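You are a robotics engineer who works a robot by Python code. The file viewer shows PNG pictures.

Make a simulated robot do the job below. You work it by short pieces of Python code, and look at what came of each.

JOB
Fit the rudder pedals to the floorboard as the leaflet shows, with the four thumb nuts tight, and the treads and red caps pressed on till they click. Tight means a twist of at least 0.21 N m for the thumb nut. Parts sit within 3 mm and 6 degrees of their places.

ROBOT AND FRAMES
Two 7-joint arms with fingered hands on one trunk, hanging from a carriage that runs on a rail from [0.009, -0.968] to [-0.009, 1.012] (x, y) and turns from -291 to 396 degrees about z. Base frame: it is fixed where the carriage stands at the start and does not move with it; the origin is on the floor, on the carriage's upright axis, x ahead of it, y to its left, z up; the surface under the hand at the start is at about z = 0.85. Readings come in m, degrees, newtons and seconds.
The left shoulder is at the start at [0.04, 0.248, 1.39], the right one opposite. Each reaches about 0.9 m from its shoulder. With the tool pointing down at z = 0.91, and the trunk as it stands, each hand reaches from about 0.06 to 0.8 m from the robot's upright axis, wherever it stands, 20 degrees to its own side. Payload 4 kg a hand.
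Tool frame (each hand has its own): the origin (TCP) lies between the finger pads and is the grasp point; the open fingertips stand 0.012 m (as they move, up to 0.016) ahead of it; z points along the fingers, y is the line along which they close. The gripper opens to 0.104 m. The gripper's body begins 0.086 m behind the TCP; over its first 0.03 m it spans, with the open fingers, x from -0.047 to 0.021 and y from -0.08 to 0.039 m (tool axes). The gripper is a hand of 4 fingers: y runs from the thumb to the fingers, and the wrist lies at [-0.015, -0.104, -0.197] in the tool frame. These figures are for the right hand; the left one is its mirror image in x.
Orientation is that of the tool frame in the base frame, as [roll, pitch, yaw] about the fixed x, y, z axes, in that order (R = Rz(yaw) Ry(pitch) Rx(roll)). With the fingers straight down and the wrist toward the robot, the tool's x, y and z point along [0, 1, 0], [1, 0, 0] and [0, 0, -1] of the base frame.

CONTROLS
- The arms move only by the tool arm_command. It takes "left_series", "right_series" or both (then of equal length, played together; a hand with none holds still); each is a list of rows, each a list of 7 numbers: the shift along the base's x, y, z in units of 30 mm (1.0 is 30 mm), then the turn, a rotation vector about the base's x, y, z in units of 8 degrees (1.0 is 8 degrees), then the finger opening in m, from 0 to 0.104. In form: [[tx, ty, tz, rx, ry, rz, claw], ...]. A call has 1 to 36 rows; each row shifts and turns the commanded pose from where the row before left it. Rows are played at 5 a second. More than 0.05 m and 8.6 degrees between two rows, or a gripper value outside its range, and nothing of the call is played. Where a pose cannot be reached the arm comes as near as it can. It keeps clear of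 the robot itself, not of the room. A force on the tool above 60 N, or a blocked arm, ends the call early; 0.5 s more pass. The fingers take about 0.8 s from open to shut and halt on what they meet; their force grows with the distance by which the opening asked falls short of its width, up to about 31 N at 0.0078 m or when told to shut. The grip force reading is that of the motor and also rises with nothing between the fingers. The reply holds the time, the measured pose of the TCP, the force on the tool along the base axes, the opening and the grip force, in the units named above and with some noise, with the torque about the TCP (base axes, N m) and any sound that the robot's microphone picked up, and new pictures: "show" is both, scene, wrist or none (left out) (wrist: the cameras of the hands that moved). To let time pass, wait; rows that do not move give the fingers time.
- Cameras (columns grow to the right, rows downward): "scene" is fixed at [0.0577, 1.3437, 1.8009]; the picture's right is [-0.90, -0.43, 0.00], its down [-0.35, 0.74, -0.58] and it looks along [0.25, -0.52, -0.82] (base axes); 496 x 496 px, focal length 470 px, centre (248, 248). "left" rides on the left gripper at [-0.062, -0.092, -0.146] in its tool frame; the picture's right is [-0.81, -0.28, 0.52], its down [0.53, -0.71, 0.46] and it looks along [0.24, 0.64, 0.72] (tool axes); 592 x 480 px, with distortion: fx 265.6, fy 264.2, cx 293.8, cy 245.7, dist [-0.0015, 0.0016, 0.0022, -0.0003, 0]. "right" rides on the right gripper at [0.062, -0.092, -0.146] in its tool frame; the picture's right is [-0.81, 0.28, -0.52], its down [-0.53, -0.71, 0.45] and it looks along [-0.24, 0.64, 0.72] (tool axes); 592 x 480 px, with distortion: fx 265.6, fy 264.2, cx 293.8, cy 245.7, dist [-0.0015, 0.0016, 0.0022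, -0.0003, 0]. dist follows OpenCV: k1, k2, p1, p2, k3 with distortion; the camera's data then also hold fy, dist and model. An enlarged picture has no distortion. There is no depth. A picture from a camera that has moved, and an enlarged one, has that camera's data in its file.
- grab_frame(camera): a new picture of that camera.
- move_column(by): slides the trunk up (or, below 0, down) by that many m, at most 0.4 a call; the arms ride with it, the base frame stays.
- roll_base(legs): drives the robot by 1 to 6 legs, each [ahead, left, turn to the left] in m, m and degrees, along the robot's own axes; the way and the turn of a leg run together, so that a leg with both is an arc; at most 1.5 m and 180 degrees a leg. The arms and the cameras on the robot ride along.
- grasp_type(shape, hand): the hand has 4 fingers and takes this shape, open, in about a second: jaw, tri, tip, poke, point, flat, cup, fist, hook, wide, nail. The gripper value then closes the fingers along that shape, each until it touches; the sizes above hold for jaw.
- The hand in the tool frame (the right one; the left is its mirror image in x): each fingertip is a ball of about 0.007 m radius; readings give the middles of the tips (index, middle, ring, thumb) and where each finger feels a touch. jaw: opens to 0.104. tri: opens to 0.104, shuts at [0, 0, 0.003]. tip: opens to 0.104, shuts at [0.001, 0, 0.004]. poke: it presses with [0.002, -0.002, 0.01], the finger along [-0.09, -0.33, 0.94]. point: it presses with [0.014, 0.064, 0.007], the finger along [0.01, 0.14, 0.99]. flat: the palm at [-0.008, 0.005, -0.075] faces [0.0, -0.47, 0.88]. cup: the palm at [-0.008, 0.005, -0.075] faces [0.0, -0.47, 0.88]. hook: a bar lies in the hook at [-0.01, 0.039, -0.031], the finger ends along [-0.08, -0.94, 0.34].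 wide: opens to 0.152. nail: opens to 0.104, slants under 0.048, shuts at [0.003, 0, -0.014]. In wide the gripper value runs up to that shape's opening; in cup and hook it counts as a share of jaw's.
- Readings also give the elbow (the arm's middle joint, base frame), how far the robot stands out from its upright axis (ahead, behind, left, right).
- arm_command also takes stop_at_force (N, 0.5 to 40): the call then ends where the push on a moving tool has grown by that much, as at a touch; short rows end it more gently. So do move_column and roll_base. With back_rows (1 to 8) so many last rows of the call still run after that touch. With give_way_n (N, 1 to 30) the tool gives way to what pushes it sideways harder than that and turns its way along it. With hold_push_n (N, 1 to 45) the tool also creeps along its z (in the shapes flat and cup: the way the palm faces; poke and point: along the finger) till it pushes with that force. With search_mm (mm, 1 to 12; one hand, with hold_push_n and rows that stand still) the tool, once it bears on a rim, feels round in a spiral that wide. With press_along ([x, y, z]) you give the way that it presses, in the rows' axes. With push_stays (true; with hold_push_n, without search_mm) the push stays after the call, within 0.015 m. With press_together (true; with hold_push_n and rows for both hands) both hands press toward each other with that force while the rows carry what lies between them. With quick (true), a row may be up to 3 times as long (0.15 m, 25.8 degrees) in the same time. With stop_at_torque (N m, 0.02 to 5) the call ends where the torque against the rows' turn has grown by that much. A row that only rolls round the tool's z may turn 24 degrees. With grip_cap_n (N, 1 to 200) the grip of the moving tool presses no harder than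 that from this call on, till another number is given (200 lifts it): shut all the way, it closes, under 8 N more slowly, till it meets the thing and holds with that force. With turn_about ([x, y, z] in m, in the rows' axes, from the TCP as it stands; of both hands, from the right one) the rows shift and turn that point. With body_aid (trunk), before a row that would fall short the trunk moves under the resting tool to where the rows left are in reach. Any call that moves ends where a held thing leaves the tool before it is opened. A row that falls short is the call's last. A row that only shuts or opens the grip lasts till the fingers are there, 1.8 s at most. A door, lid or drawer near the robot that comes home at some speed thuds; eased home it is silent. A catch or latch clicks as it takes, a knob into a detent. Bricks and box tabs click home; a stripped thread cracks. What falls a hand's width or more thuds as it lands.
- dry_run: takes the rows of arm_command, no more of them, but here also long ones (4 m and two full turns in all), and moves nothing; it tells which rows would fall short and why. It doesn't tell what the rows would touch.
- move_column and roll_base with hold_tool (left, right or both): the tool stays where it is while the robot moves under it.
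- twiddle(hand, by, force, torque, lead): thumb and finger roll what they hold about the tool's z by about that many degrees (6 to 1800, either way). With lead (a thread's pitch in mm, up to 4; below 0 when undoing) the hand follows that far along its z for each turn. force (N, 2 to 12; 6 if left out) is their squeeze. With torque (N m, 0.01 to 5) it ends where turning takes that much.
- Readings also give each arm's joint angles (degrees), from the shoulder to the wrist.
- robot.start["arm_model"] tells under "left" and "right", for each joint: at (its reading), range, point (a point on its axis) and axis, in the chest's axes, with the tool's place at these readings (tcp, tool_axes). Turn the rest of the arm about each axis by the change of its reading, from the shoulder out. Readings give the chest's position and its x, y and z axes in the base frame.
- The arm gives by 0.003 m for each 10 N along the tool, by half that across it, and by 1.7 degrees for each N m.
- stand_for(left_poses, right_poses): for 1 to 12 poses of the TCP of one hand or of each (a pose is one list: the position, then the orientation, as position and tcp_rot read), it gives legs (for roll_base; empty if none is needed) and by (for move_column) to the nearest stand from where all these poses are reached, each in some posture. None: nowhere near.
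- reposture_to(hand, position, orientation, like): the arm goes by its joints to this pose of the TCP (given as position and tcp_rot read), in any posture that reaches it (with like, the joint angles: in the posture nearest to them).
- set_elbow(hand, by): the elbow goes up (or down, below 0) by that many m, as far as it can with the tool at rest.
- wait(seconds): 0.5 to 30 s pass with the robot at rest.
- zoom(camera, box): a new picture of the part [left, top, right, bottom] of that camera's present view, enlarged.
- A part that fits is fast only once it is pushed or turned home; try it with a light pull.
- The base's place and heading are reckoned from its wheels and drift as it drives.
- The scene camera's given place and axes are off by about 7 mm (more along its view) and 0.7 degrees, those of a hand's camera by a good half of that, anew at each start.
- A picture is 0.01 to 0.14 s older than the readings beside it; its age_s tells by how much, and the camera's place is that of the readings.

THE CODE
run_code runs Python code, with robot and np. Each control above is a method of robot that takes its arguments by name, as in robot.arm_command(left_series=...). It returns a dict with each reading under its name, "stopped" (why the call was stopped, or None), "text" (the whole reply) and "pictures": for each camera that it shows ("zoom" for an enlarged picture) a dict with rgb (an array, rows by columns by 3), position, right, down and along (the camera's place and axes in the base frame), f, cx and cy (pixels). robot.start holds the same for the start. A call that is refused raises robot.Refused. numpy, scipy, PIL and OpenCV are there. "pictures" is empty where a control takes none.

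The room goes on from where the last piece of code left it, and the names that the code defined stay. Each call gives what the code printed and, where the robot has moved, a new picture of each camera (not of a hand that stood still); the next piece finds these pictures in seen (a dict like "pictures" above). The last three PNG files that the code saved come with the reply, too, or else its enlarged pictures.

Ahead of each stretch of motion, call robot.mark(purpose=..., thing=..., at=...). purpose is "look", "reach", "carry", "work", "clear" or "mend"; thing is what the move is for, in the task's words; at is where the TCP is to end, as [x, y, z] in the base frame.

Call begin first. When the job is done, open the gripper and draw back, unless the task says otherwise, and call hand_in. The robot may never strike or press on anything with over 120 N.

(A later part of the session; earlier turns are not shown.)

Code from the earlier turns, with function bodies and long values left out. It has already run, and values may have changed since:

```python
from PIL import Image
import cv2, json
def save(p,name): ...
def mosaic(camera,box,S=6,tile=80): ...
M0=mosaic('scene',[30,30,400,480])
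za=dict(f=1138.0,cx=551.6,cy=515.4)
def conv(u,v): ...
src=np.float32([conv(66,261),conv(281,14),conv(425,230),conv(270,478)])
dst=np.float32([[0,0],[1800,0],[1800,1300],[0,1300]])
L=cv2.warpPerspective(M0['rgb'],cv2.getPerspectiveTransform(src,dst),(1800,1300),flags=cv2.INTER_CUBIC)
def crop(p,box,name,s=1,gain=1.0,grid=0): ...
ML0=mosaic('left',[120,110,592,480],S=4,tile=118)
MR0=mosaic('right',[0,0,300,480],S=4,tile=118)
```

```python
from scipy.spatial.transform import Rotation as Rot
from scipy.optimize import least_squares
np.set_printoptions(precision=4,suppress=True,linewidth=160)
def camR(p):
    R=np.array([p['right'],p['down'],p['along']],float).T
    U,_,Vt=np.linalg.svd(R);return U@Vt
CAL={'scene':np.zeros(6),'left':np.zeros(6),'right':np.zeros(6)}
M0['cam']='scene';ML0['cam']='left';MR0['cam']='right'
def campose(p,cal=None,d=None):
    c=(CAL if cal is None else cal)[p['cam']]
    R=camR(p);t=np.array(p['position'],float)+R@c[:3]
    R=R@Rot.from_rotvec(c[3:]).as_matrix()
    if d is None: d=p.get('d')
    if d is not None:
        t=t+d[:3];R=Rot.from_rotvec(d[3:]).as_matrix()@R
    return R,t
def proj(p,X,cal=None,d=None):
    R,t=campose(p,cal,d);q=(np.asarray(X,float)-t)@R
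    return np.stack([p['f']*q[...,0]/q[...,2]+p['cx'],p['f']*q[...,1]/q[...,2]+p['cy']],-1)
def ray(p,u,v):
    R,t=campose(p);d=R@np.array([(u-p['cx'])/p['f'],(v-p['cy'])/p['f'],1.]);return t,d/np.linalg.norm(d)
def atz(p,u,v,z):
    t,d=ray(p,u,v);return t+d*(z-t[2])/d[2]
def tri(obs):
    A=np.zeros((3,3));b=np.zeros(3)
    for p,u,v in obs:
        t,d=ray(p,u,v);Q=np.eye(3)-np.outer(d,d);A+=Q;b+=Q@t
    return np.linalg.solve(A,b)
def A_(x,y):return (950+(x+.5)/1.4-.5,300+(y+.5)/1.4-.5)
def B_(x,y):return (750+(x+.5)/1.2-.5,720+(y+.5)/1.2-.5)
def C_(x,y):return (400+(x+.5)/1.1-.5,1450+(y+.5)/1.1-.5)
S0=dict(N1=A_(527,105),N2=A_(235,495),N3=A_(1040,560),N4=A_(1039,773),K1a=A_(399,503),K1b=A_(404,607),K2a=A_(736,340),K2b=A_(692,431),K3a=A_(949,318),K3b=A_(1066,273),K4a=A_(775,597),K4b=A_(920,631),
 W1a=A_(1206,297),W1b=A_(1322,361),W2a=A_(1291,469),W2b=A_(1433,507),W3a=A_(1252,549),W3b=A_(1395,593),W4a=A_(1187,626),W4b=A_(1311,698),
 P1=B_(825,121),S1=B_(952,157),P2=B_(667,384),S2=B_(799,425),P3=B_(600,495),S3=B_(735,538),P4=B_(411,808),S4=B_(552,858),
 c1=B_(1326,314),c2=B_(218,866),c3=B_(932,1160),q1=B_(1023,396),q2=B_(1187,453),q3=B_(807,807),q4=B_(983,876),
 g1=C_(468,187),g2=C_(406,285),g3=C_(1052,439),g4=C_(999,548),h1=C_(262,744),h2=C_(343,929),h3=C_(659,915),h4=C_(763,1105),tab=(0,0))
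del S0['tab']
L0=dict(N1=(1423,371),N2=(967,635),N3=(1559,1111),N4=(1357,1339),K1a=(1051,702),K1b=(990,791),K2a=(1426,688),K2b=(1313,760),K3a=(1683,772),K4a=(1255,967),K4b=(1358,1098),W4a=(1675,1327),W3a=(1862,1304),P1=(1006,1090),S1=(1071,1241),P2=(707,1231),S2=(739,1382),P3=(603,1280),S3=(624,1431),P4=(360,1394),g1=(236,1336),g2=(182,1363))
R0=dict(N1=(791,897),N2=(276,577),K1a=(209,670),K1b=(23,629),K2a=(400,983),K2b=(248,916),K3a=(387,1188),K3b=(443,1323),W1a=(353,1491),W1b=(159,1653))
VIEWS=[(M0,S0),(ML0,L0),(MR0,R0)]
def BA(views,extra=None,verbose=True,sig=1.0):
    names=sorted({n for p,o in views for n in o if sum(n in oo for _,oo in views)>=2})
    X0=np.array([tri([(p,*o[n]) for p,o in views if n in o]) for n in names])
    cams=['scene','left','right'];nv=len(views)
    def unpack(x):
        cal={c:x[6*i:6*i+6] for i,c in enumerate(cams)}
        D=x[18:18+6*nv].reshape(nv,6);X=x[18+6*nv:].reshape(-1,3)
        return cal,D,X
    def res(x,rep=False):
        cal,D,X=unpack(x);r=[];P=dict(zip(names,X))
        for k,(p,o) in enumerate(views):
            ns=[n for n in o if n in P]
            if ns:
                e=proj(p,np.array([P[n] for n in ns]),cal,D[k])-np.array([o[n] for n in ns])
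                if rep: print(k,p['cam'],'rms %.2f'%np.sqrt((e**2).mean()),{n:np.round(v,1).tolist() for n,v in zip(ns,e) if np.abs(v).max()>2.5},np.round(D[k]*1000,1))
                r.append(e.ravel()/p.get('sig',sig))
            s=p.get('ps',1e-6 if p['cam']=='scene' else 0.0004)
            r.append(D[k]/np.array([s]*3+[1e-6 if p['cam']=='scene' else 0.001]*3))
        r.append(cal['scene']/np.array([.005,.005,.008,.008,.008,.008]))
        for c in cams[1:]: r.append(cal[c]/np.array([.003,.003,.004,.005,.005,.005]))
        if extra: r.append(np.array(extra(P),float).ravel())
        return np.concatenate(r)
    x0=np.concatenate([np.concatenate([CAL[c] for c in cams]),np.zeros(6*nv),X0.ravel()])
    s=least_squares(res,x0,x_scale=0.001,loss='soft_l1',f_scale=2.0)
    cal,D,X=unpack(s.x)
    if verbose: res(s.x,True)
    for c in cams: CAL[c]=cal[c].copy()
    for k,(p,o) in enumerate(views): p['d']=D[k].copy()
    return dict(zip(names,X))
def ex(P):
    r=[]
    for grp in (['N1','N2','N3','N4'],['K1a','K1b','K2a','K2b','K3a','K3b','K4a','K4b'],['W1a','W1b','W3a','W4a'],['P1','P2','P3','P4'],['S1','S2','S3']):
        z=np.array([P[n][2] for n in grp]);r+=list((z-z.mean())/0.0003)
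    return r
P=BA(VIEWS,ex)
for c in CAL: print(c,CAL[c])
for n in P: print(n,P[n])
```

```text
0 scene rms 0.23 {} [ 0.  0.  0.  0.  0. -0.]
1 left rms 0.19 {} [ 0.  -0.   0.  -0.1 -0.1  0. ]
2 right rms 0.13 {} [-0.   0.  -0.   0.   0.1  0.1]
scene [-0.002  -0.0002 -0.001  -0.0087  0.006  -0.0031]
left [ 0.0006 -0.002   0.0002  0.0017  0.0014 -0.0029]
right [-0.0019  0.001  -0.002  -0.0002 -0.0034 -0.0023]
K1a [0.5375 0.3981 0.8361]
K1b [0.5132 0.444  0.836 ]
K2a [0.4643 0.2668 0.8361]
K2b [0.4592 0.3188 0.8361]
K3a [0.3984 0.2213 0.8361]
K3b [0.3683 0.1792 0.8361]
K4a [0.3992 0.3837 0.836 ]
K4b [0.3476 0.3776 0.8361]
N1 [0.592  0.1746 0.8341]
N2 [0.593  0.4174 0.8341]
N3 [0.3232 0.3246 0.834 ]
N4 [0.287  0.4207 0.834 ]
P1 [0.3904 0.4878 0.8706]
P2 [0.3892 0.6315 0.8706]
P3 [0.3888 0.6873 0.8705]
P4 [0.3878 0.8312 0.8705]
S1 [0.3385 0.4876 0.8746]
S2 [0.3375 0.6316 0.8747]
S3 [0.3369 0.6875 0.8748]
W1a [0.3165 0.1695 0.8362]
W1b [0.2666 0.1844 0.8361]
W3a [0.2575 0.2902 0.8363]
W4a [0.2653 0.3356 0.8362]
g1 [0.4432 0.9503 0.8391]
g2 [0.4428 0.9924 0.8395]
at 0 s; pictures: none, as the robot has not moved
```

```python
def zof(p,uv,xy):
    # height of point above xy seen at uv
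    t,d=ray(p,*uv);s=((np.array(xy)-t[:2])@d[:2])/(d[:2]@d[:2]);return t+s*d
print('pin bases',zof(M0,B_(821,196),P['P1'][:2]),zof(M0,B_(554,930),[.336,.8313]),zof(M0,B_(416,874),P['P4'][:2]),zof(M0,B_(732,616),P['S3'][:2]))
# white block corners
for n,pts in dict(W4=[(1179,590),(1135,628),(1319,738),(1364,696)],W1=[(1199,266),(1158,300),(1328,397),(1371,360)],K4=[(750,567),(731,615),(946,664),(965,616)]).items():
    c=np.array([atz(M0,*A_(*q),0.8361) for q in pts]);print(n,c,np.linalg.norm(np.roll(c,-1,0)-c,axis=1))
c=atz(M0,*A_(1319,738),0.8361);print('bottom W4',zof(M0,A_(1314,771),c[:2]))
c=atz(M0,*A_(946,664),0.8361);print('bottom K4',zof(M0,A_(942,700),c[:2]))
for n in ['c1','c2','c3']: print(n,atz(M0,*S0[n],0.832))
for n in ['q1','q2','q3','q4']: print(n,atz(M0,*S0[n],0.846))
for n in ['W2a','W2b','W3b','W4b']: P[n]=atz(M0,*S0[n],0.8361);print(n,P[n])
P['S4']=atz(M0,*S0['S4'],0.8747);print(P['S4'])
print('board corner',tri([(M0,*B_(173,881)),(ML0,356,1245)]))
for nm,a,b in [('postL top',B_(420,465),(371,1251)),('2',B_(395,502),(337,1266)),('3',B_(434,517),(339,1301)),('4',B_(457,476),(371,1285)),('base',B_(353,675),(526,1191))]:
    print(nm,tri([(M0,*a),(ML0,*b)]))
crop(ML0,[50,950,650,1480],'a.png',2.5,1.3,50)
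crop(M0,[720,1050,1250,1380],'b.png',2.8,1.6,50)
crop(M0,[940,650,1450,1030],'c.png',2.8,1.6,50)
```

```text
pin bases [0.3901 0.4877 0.8296] [0.3363 0.8315 0.8301] [0.3883 0.8315 0.8296] [0.3369 0.6875 0.8296]
W4 [[0.2737 0.3199 0.8361]
 [0.2811 0.3442 0.8361]
 [0.2069 0.3668 0.8361]
 [0.1994 0.3413 0.8361]] [0.0254 0.0776 0.0266 0.0773]
W1 [[0.3249 0.154  0.8361]
 [0.3322 0.1787 0.8361]
 [0.2584 0.2023 0.8361]
 [0.2506 0.1763 0.8361]] [0.0258 0.0774 0.0271 0.0776]
K4 [[0.4129 0.374  0.8361]
 [0.4095 0.3987 0.8361]
 [0.3336 0.3887 0.8361]
 [0.3363 0.3641 0.8361]] [0.0249 0.0766 0.0247 0.0773]
bottom W4 [0.2059 0.3667 0.8206]
bottom K4 [0.3333 0.3886 0.819 ]
c1 [0.1918 0.4628 0.832 ]
c2 [0.4492 0.8586 0.832 ]
c3 [0.1891 0.8573 0.832 ]
q1 [0.2775 0.5615 0.846 ]
q2 [0.2137 0.5609 0.846 ]
q3 [0.2763 0.7602 0.846 ]
q4 [0.2124 0.76   0.846 ]
W2a [0.2583 0.2444 0.8361]
W2b [0.2065 0.2414 0.8361]
W3b [0.2052 0.2888 0.8361]
W4b [0.2154 0.35   0.8361]
[0.3362 0.8311 0.8747]
board corner [0.4607 0.869  0.8293]
postL top [0.4221 0.7508 0.9405]
2 [0.422  0.7687 0.942 ]
3 [0.4086 0.7685 0.9417]
4 [0.4092 0.7505 0.9418]
base [0.4506 0.7608 0.8172]
at 0 s; pictures: a.png, b.png, c.png
```

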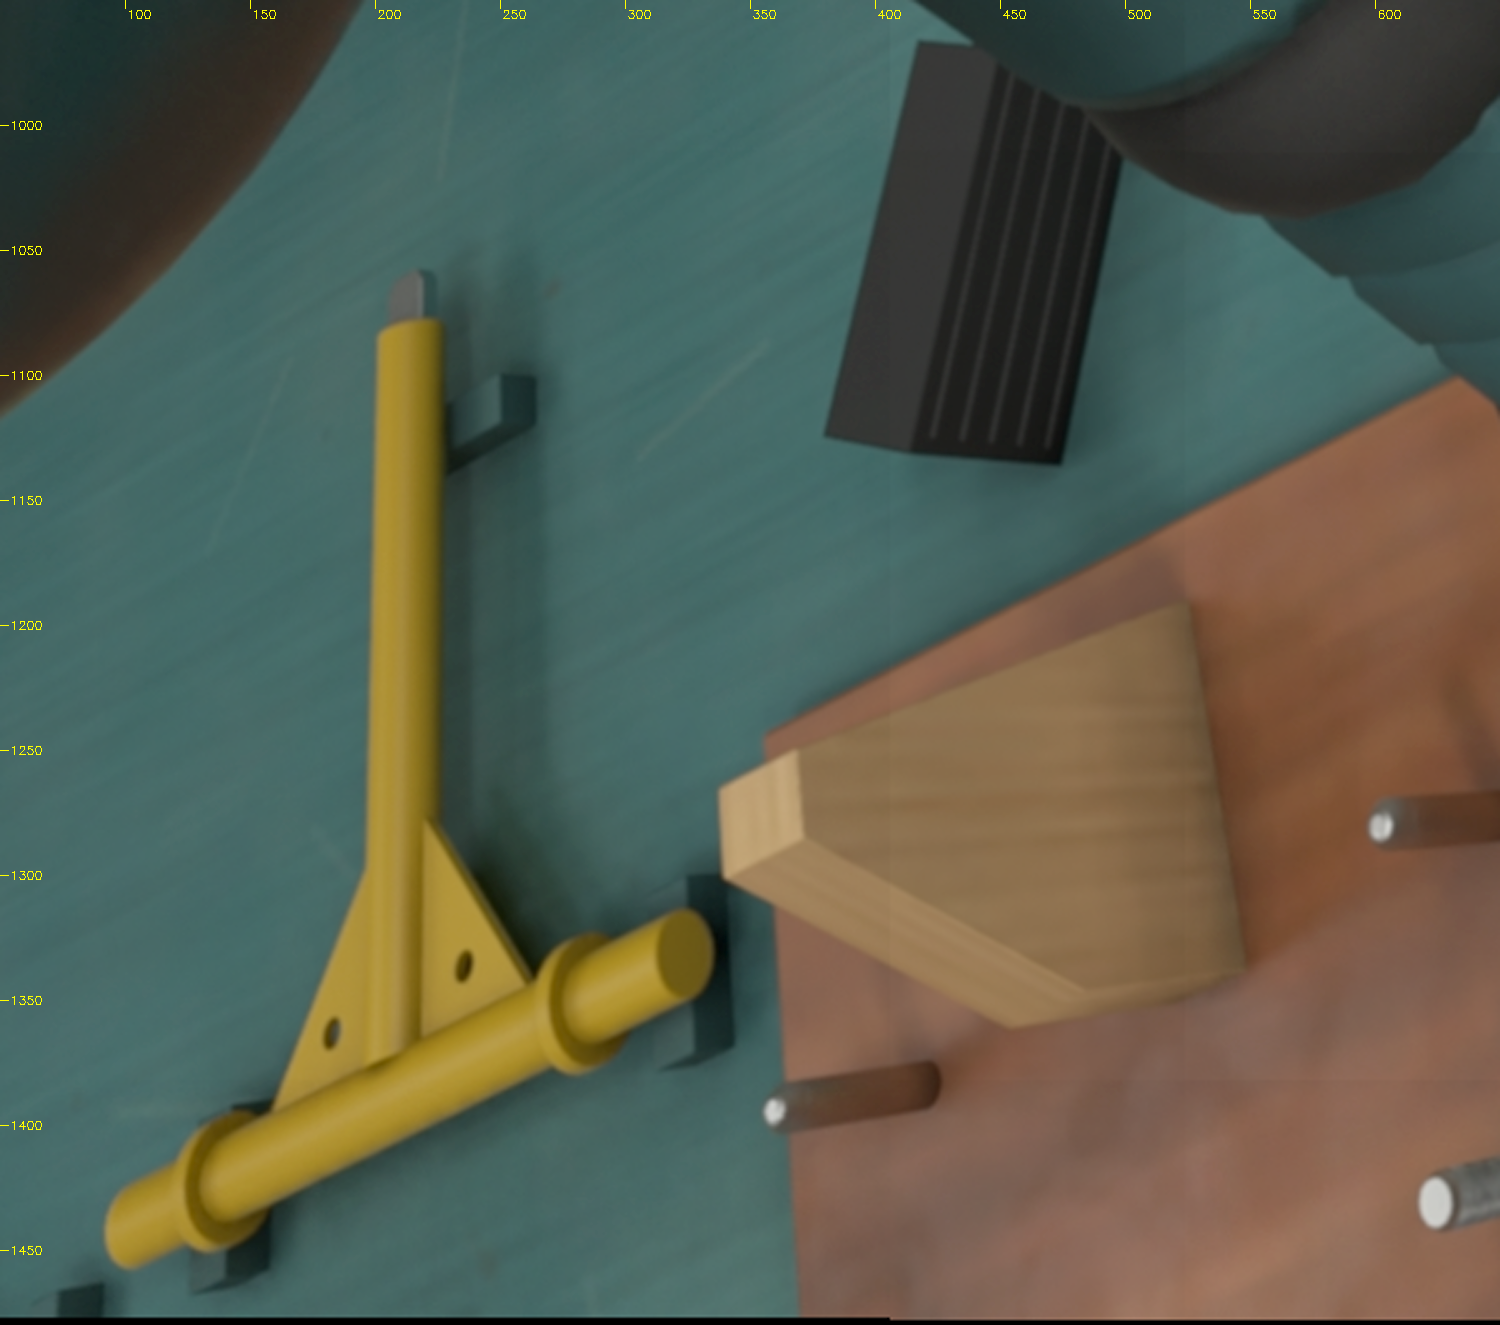

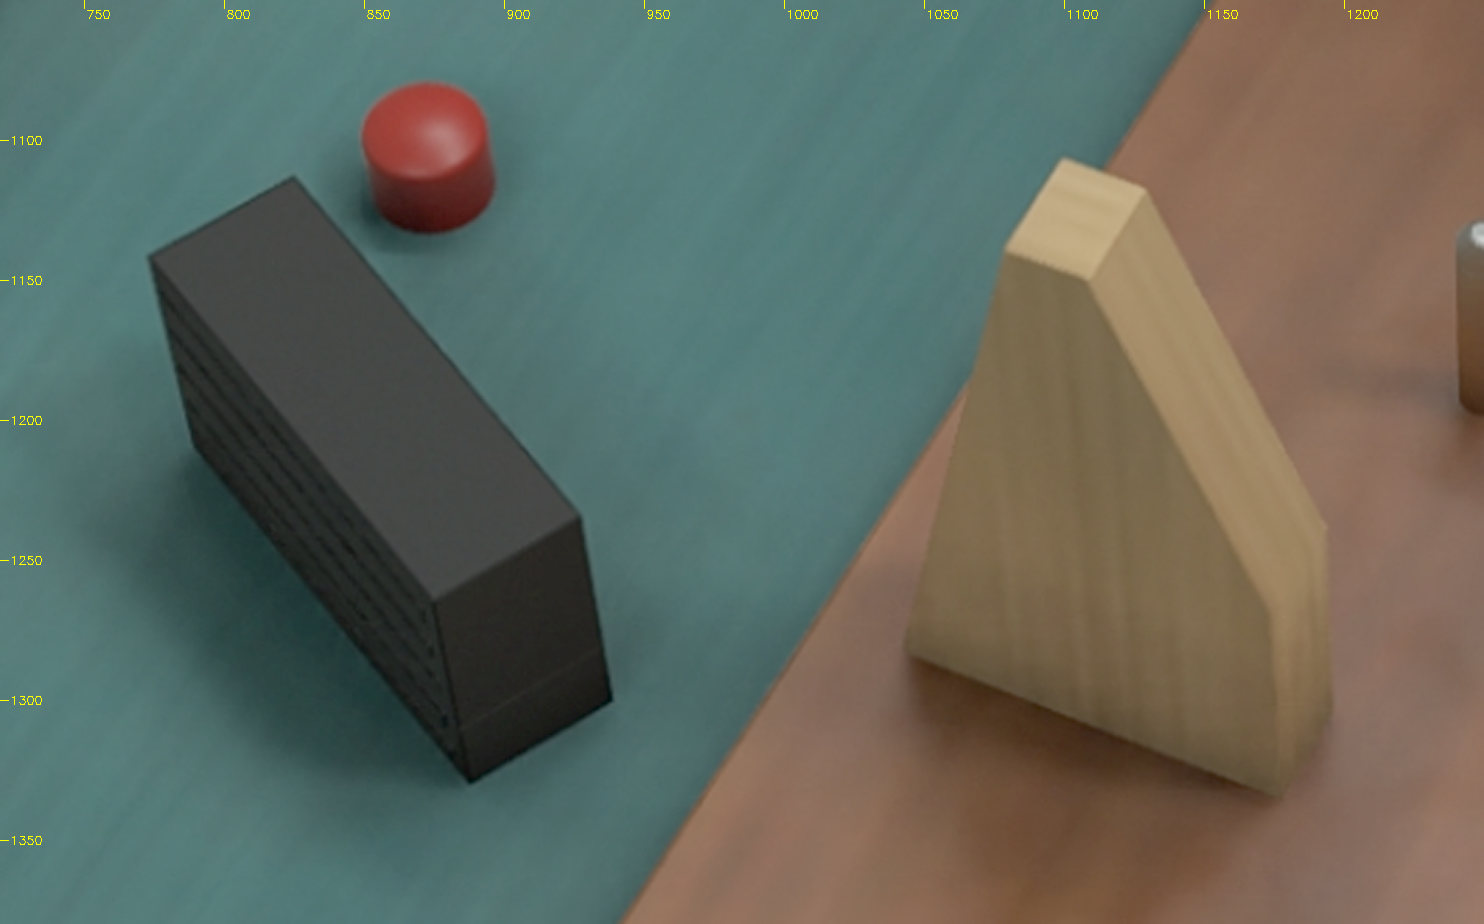

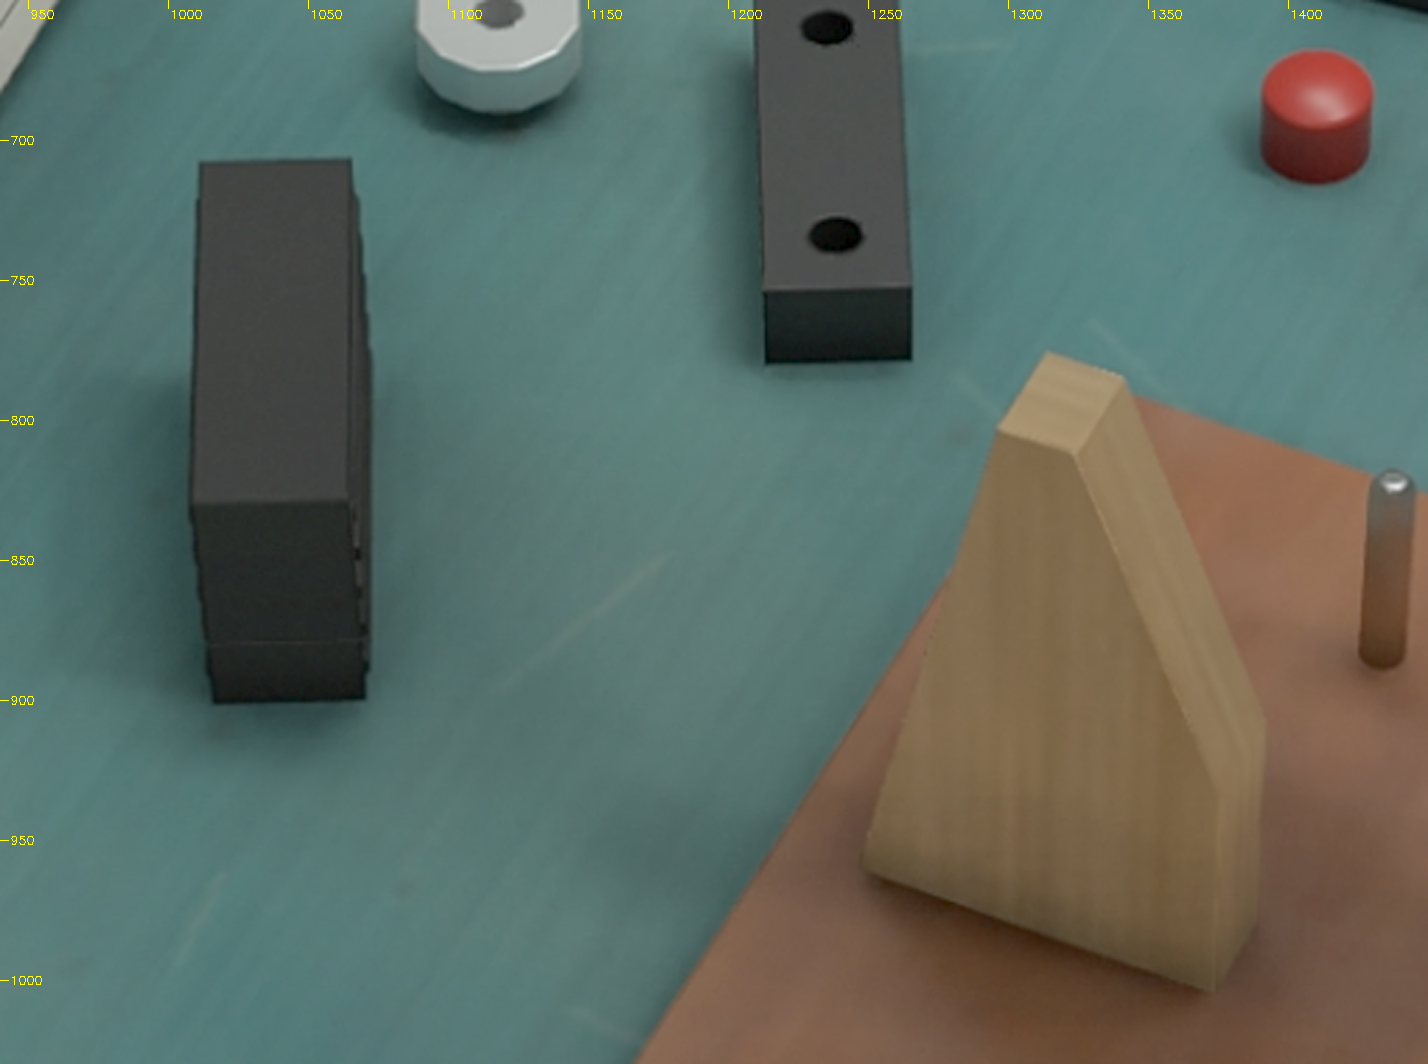

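```python
def cr(ox,oy,s): return lambda x,y:(ox+(x+.5)/s-.5,oy+(y+.5)/s-.5)
La=cr(50,950,2.5);Sb=cr(720,1050,2.8);Sc=cr(940,650,2.8)
zt=0.820
# tread left
b=atz(M0,*Sb(470,783),zt);print('TL bottom',b,zof(M0,Sb(436,601),b[:2]))
b=atz(M0,*Sb(612,699),zt);print('TL bottom',b,zof(M0,Sb(580,515),b[:2]), zof(M0,Sb(603,648),b[:2]))
print('TL tri',tri([(M0,*Sb(436,601)),(ML0,*La(825,436))]),tri([(M0,*Sb(580,515)),(ML0,*La(913,452))]),tri([(M0,*Sb(149,257)),(ML0,*La(919,41))]))
print('TR tri',tri([(M0,*Sc(200,161)),(ML0,797,679)]),tri([(M0,*Sc(192,502)),(ML0,708,802)]))
for nm,pts in dict(TL=[Sb(149,257),Sb(294,176),Sb(580,515),Sb(436,601)],TR=[Sc(200,161),Sc(352,158),Sc(349,499),Sc(192,502)]).items():
    c=np.array([atz(M0,*q,0.866) for q in pts]);print(nm,c,np.linalg.norm(np.roll(c,-1,0)-c,axis=1),c.mean(0))
# post
def aty(p,u,v,y):
    t,d=ray(p,u,v);return t+d*(y-t[1])/d[1]
print('post',[aty(M0,*Sb(*q),0.7686) for q in [(1005,250),(1088,281),(1270,612),(1280,797),(905,650)]])
print('post2',[aty(M0,*Sc(*q),0.5686) for q in [(997,428),(1073,454),(1219,793),(1213,990),(863,870)]])
# pedals
zp=0.839
print('far pedal end -y',tri([(M0,*C_(600,62)),(ML0,*La(684,953))]))
for nm,pts in dict(far=[(580,57),(619,72),(331,456),(375,469),(353,460),(80,98),(101,68),(56,76),(468,187),(406,285)],near=[(1153,295),(1194,311),(941,733),(990,752),(965,742),(636,342),(656,308),(607,315),(1052,439),(999,548),(969,651),(1037,681),(1109,362),(1175,386)]).items():
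    print(nm);print(np.array([atz(M0,*C_(*q),zp) for q in pts]))
for nm,pts in dict(H1=[(383,617),(97,774),(218,1068),(514,897),(262,744),(343,929)],H2=[(771,775),(489,955),(646,1258),(936,1064),(659,915),(763,1105)]).items():
  for z in (0.834,):
    c=np.array([atz(M0,*C_(*q),z) for q in pts]);print(nm,c,np.linalg.norm(np.roll(c[:4],-1,0)-c[:4],axis=1),np.linalg.norm(c[4]-c[5]))
print('red',tri([(M0,*A_(428,356)),(ML0,1171,580),(MR0,453,757)]),tri([(M0,*A_(644,533)),(ML0,1206,832),(MR0,89,853)]))
for n,w in [('red',(A_(617,533),A_(672,533))),('nut',(A_(995,780),A_(1083,780))),('nuthole',(A_(1025,773),A_(1053,773))),('Whole',(A_(1173,626),A_(1201,626))),('Khole',(A_(906,631),A_(935,631)))]:
    print(n,np.linalg.norm(atz(M0,*w[0],.835)-atz(M0,*w[1],.835)))
for n,w,z in [('pin',(B_(401,820),B_(423,820)),.865),('stud',(B_(541,865),B_(564,865)),.87),('q',(B_(797,820),B_(815,820)),.84),('plhole',(C_(750,1105),C_(776,1105)),.834)]:
    print(n,np.linalg.norm(atz(M0,*w[0],z)-atz(M0,*w[1],z)))
print(zof(M0,B_(805,829),atz(M0,*B_(805,829),.8296)[:2]),zof(M0,B_(807,807),atz(M0,*B_(805,829),.8296)[:2]))
```

```text
TL bottom [0.4982 0.812  0.82  ] [0.4979 0.8117 0.8668]
TL bottom [0.4866 0.7894 0.82  ] [0.4865 0.7894 0.8671] [0.4866 0.7894 0.8334]
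TL tri [0.4986 0.811  0.8657] [0.4873 0.7882 0.8651] [0.5693 0.7745 0.8656]
TR tri [0.6036 0.5026 0.8659] [0.5671 0.5727 0.8657]
TL [[0.5691 0.7747 0.866 ]
 [0.5575 0.7519 0.866 ]
 [0.487  0.7887 0.866 ]
 [0.4982 0.8113 0.866 ]] [0.0256 0.0795 0.0252 0.0797] [0.528  0.7817 0.866 ]
TR [[0.6039 0.5025 0.866 ]
 [0.5811 0.4908 0.866 ]
 [0.5442 0.5613 0.866 ]
 [0.5669 0.5729 0.866 ]] [0.0256 0.0796 0.0256 0.0795] [0.574  0.5319 0.866 ]
post [array([0.4222, 0.7686, 0.9412]), array([0.4092, 0.7686, 0.9414]), array([0.3835, 0.7686, 0.8784]), array([0.3835, 0.7686, 0.8311]), array([0.4467, 0.7686, 0.8305])]
post2 [array([0.4239, 0.5686, 0.9409]), array([0.4112, 0.5686, 0.9409]), array([0.3852, 0.5686, 0.8779]), array([0.3849, 0.5686, 0.8311]), array([0.4478, 0.5686, 0.8297])]
far pedal end -y [0.4266 0.8859 0.8386]
far
[[0.4341 0.8874 0.839 ]
 [0.4183 0.8868 0.839 ]
 [0.4325 1.0567 0.839 ]
 [0.4169 1.0544 0.839 ]
 [0.4251 1.0548 0.839 ]
 [0.5864 0.9786 0.839 ]
 [0.5868 0.965  0.839 ]
 [0.5994 0.9747 0.839 ]
 [0.4433 0.9503 0.839 ]
 [0.4429 0.9922 0.839 ]]
near
[[0.2098 0.8857 0.839 ]
 [0.1947 0.8853 0.839 ]
 [0.2091 1.0542 0.839 ]
 [0.1926 1.053  0.839 ]
 [0.201  1.0535 0.839 ]
 [0.3613 0.9772 0.839 ]
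 [0.3613 0.9631 0.839 ]
 [0.3751 0.9726 0.839 ]
 [0.219  0.9488 0.839 ]
 [0.2187 0.9909 0.839 ]
 [0.2126 1.0264 0.839 ]
 [0.1888 1.026  0.839 ]
 [0.2132 0.9151 0.839 ]
 [0.1895 0.9136 0.839 ]]
H1 [[0.3894 1.0955 0.834 ]
 [0.4434 1.1776 0.834 ]
 [0.3602 1.2357 0.834 ]
 [0.306  1.1547 0.834 ]
 [0.4019 1.1474 0.834 ]
 [0.3483 1.1853 0.834 ]] [0.0982 0.1015 0.0975 0.1022] 0.06563444696576412
H2 [[0.2523 1.0875 0.834 ]
 [0.3041 1.173  0.834 ]
 [0.2198 1.2273 0.834 ]
 [0.1676 1.1435 0.834 ]
 [0.2632 1.1405 0.834 ]
 [0.2088 1.1758 0.834 ]] [0.0999 0.1003 0.0987 0.1015] 0.0648792205453237
red [0.5641 0.3194 0.8317] [0.4544 0.3703 0.8314]
red 0.019379629627552693
nut 0.02954867941763095
nuthole 0.009414894353929065
Whole 0.009704270692626202
Khole 0.010027786118346786
pin 0.007228774722273638
stud 0.007454905945695
q 0.006083553451528373
plhole 0.007689615087926284
[0.277  0.7586 0.8296] [0.2769 0.7585 0.8434]
at 0 s; pictures: none, as the robot has not moved
```

```python
def Rdown(h,tilt=0.):
    # tool z down, tool y heading h (deg); tilt: extra rotation about base y (deg)
    a=np.radians(h);y=np.array([np.cos(a),np.sin(a),0]);z=np.array([0,0,-1.])
    return Rot.from_euler('y',tilt,degrees=True).as_matrix()@np.array([np.cross(y,z),y,z]).T
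def eul(R): return Rot.from_matrix(R).as_euler('xyz',degrees=True)
def R_of(e): return Rot.from_euler('xyz',e,degrees=True).as_matrix()
AM=robot.start['arm_model']
def FK(hand,q,pts=False):
    m=AM[hand];R=np.eye(3);t=np.zeros(3);J=[]
    for i in range(7):
        a=np.array(m['axis'][i]);a/=np.linalg.norm(a);p=np.array(m['point'][i])
        J.append(R@p+t)
        Ri=Rot.from_rotvec(a*np.radians(q[i]-m['at'][i])).as_matrix()
        t=R@(p-Ri@p)+t;R=R@Ri
    T=np.array(m['tool_axes']).T
    out=(R@np.array(m['tcp'])+t,R@T)
    return out+(np.array(J),) if pts else out
def IK(hand,p,R,chest,q0=None):
    m=AM[hand];lo,hi=np.array(m['range']).T;q0=np.array(m['at'] if q0 is None else q0,float)
    def f(q):
        a,b=FK(hand,q)
        return np.concatenate([(a+chest-p)*1000,Rot.from_matrix(b@R.T).as_rotvec()*300,0.3*((q-(lo+hi)/2)/((hi-lo)/2))**3])
    s=least_squares(f,np.clip(q0,lo+.1,hi-.1),bounds=(lo,hi))
    return s.x,np.linalg.norm(s.fun[:6]),np.min(np.minimum(s.x-lo,hi-s.x))
tests=dict(right=[('W1',[.291,.177,.83],Rdown(-17)),('W3',[.231,.29,.83],Rdown(2)),('W4',[.24,.343,.83],Rdown(-16)),('B1',[.364,.488,.85],Rdown(0)),('B4',[.362,.831,.85],Rdown(0)),('B4hi',[.362,.831,1.05],Rdown(0)),('K1',[.525,.421,.83],Rdown(-62)),('K1',[.525,.421,.83],Rdown(118)),('K2',[.462,.293,.83],Rdown(96)),('N1',[.592,.175,.83],Rdown(0)),('TR',[.574,.532,.855],Rdown(27)),('TRp',[.44,.56,1.04],Rdown(0,22)),('q2',[.213,.56,.85],Rdown(60)),('q4',[.213,.76,.85],Rdown(70)),('R3',[.19,.2,.83],Rdown(20))],
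 left=[('pedN',[.286,.97,.84],Rdown(-90)),('pedF',[.51,.97,.84],Rdown(-90)),('p1',[.396,.56,.924],Rdown(-90,-68)),('p2',[.396,.76,.924],Rdown(-90,-68)),('TL',[.528,.782,.855],Rdown(62)),('TL',[.528,.782,.855],Rdown(-118)),('TLp',[.44,.76,1.04],Rdown(0,22)),('H1',[.375,1.166,.83],Rdown(-35)),('H2',[.236,1.158,.83],Rdown(-33)),('h1',[.245,.56,.84],Rdown(0)),('h1',[.245,.56,.84],Rdown(-90)),('h2',[.245,.76,.84],Rdown(-90)),('h2',[.245,.76,.84],Rdown(0))])
for ys in (0.58,0.66):
  for zc in (1.39,1.47):
    print('stand',ys,zc)
    for h in tests:
        print(' ',h,[(n,)+tuple(np.round(IK(h,np.array(p),R,np.array([-0.005,ys,zc]))[1:],0).tolist()) for n,p,R in tests[h]])
print(robot.stand_for(right_poses=[list(p)+list(eul(R)) for n,p,R in tests['right'][:6]+tests['right'][8:14]],left_poses=[list(p)+list(eul(R)) for n,p,R in tests['left'][:12]])['text'])
g=robot.grab_frame(camera='right');print(g.keys(),g['text'])
for i in range(3): print(robot.grab_frame(camera='right')['pictures']['right']['position'])
```

```text
stand 0.58 1.39
  right [('W1', 0.0, 29.0), ('W3', 0.0, 21.0), ('W4', 0.0, 21.0), ('B1', 0.0, 33.0), ('B4', 0.0, 0.0), ('B4hi', 0.0, 4.0), ('K1', 0.0, 26.0), ('K1', 0.0, 35.0), ('K2', 0.0, 47.0), ('N1', 0.0, 62.0), ('TR', 0.0, 43.0), ('TRp', 0.0, 36.0), ('q2', 0.0, 24.0), ('q4', 0.0, 32.0), ('R3', 0.0, 17.0)]
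  left [('pedN', 0.0, 47.0), ('pedF', 0.0, 39.0), ('p1', 0.0, 37.0), ('p2', 0.0, 30.0), ('TL', 0.0, 26.0), ('TL', 0.0, 36.0), ('TLp', 0.0, 27.0), ('H1', 0.0, 52.0), ('H2', 0.0, 39.0), ('h1', 0.0, 36.0), ('h1', 0.0, 36.0), ('h2', 0.0, 30.0), ('h2', 0.0, 20.0)]
stand 0.58 1.47
  right [('W1', 0.0, 45.0), ('W3', 0.0, 38.0), ('W4', 0.0, 38.0), ('B1', 0.0, 48.0), ('B4', 24.0, 0.0), ('B4hi', 0.0, 4.0), ('K1', 0.0, 28.0), ('K1', 24.0, 8.0), ('K2', 0.0, 43.0), ('N1', 0.0, 38.0), ('TR', 0.0, 36.0), ('TRp', 0.0, 37.0), ('q2', 0.0, 40.0), ('q4', 0.0, 28.0), ('R3', 0.0, 44.0)]
  left [('pedN', 0.0, 54.0), ('pedF', 16.0, 8.0), ('p1', 0.0, 33.0), ('p2', 0.0, 47.0), ('TL', 0.0, 33.0), ('TL', 14.0, 8.0), ('TLp', 0.0, 34.0), ('H1', 0.0, 37.0), ('H2', 0.0, 46.0), ('h1', 0.0, 37.0), ('h1', 0.0, 49.0), ('h2', 0.0, 46.0), ('h2', 0.0, 36.0)]
stand 0.66 1.39
  right [('W1', 0.0, 31.0), ('W3', 0.0, 26.0), ('W4', 0.0, 22.0), ('B1', 0.0, 29.0), ('B4', 0.0, 16.0), ('B4hi', 0.0, 17.0), ('K1', 0.0, 30.0), ('K1', 0.0, 32.0), ('K2', 0.0, 42.0), ('N1', 0.0, 51.0), ('TR', 0.0, 52.0), ('TRp', 0.0, 31.0), ('q2', 0.0, 20.0), ('q4', 0.0, 36.0), ('R3', 0.0, 24.0)]
  left [('pedN', 0.0, 42.0), ('pedF', 0.0, 45.0), ('p1', 0.0, 42.0), ('p2', 0.0, 31.0), ('TL', 0.0, 21.0), ('TL', 0.0, 39.0), ('TLp', 0.0, 31.0), ('H1', 0.0, 50.0), ('H2', 0.0, 34.0), ('h1', 0.0, 27.0), ('h1', 0.0, 43.0), ('h2', 0.0, 30.0), ('h2', 0.0, 24.0)]
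stand 0.66 1.47
  right [('W1', 0.0, 46.0), ('W3', 0.0, 42.0), ('W4', 0.0, 38.0), ('B1', 0.0, 44.0), ('B4', 0.0, 11.0), ('B4hi', 0.0, 18.0), ('K1', 0.0, 34.0), ('K1', 27.0, 8.0), ('K2', 0.0, 26.0), ('N1', 2.0, 8.0), ('TR', 0.0, 44.0), ('TRp', 0.0, 38.0), ('q2', 0.0, 36.0), ('q4', 0.0, 41.0), ('R3', 0.0, 53.0)]
  left [('pedN', 0.0, 57.0), ('pedF', 0.0, 21.0), ('p1', 0.0, 20.0), ('p2', 0.0, 47.0), ('TL', 0.0, 26.0), ('TL', 14.0, 8.0), ('TLp', 0.0, 38.0), ('H1', 0.0, 55.0), ('H2', 0.0, 39.0), ('h1', 0.0, 26.0), ('h1', 0.0, 38.0), ('h2', 0.0, 46.0), ('h2', 0.0, 40.0)]
legs: [[-0.0053, 0.5899, 0.0]]
by: -0.1
dict_keys(['stopped', 'text', 'taken', 'pictures']) taken
[0.2906 0.1255 1.2781]
[0.2906 0.1255 1.2781]
[0.2906 0.1255 1.2781]
at 0 s; pictures: scene
```

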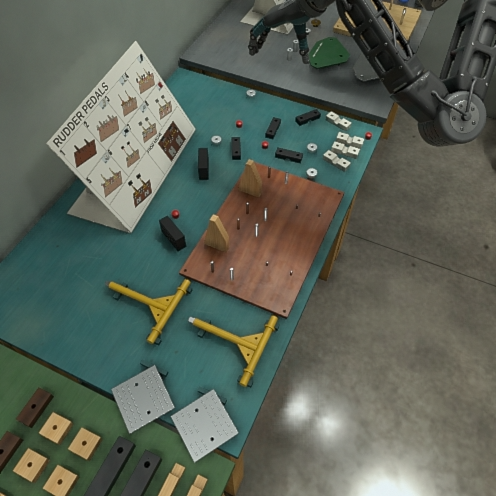

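```python
LAST=robot.start
def show(r,hand=None):
    keys=['time','stopped']+[k for k in r if hand and k.startswith(hand) and k.split('_',1)[1] in ('position','tcp_rot','force','torque','opening','gripper_force')]
    print({k:r[k] for k in keys})
robot.mark(purpose='reach',thing='stand before the floorboard',at=[0.377,0.724,1.132])
r=robot.roll_base(legs=[[-0.006,0.66,0]]);print(r['text']);LAST=r
```

```text
time: 3.9
left_position: [0.3925, 1.1015, 1.1842]
left_tcp_rot: [180.0, 0.0, 90.3]
left_force: [0.6, -1.1, 0.2]
left_torque: [-0.03, -0.04, 0.01]
left_opening: 0.1037
left_gripper_force: 0.0
left_shape: jaw
left_fingertips: [[-0.0062, 0.0579, 0.0028], [0.0105, 0.0589, 0.0033], [0.0281, 0.0604, -0.0004], [0.0002, -0.0593, 0.0019]]
left_joint angles: [-15.7, 47.2, 36.6, 132.9, 56.2, -90.3, 11.7]
left_elbow: [0.0004, 1.1612, 1.1839]
right_position: [0.3788, 0.7276, 1.1318]
right_tcp_rot: [-180.0, 0.0, 90.3]
right_force: [-0.4, -0.3, -0.2]
right_torque: [0.01, -0.01, -0.02]
right_opening: 0.1034
right_gripper_force: 0.1
right_shape: jaw
right_fingertips: [[0.0055, 0.0583, 0.0034], [-0.0114, 0.0597, 0.0045], [-0.0276, 0.0588, 0.0003], [-0.0008, -0.0587, 0.0024]]
right_joint angles: [21.3, -4.8, -54.6, 121.4, -17.1, -115.0, 45.8]
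right_elbow: [0.1703, 0.4662, 1.0984]
trunk travel left (down, up): [-0.512, 0.251]
robot x, y, heading: [-0.0058, 0.6659, 0.1]
stands out: [0.476, 0.094, 0.574, 0.312]
chest position: [-0.0057, 0.6617, 1.3902]
chest axes: [[1.0, 0.0047, 0.0001], [-0.0047, 1.0, 0.0002], [-0.0001, -0.0002, 1.0]]
at 4 s; pictures: scene, right, left
```

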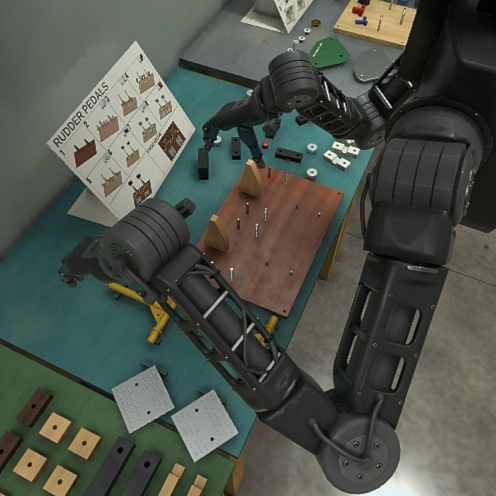

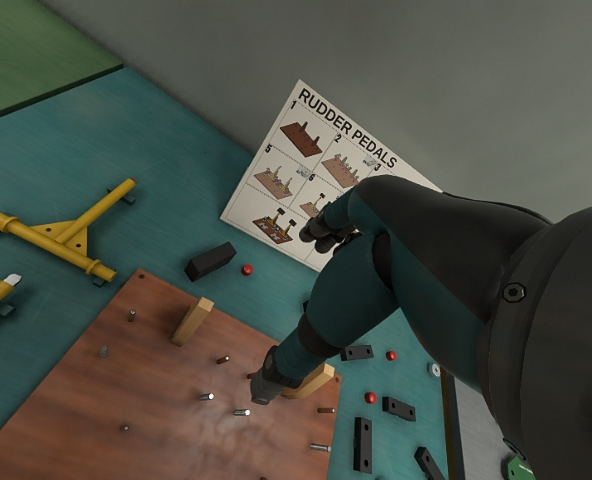

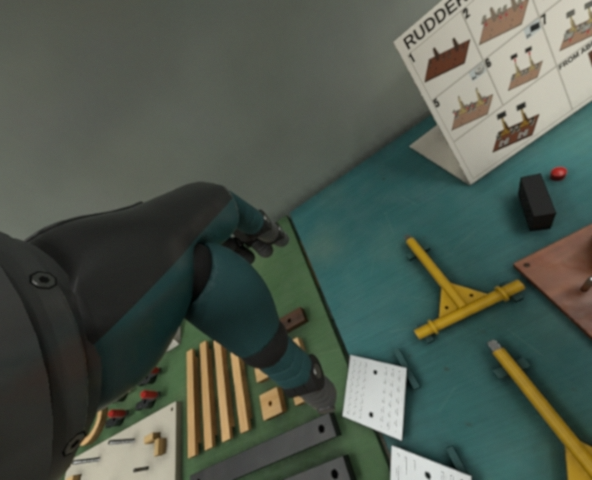

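```python
def mos(cam,box,S=4):
    p=mosaic(cam,box,S=S,tile=int(472/S));p['cam']=cam;return p
def overlay(p,pts,name,box=None,s=1,gain=1.1,grid=100,r=0):
    q=dict(p);im=p['rgb'].copy()
    for n,X in pts.items():
        R,t=campose(p)
        if ((np.array(X)-t)@R)[2]<0.02: continue
        u,v=proj(p,X)
        if abs(u)<1e4 and abs(v)<1e4:
            cv2.circle(im,(int(round(u*16)),int(round(v*16))),24,(255,0,255),-1,cv2.LINE_AA,4)
            cv2.putText(im,n,(int(u)+14,int(v)-10),0,0.45,(255,255,0),1)
    q['rgb']=im
    crop(q,box or [0,0,im.shape[1],im.shape[0]],name,s,gain,grid)
MR1=mos('right',[0,160,470,480]);ML1=mos('left',[320,130,592,480])
overlay(MR1,P,'a.png');overlay(ML1,P,'b.png')
```

```text
at 4 s; pictures: a.png, b.png
```

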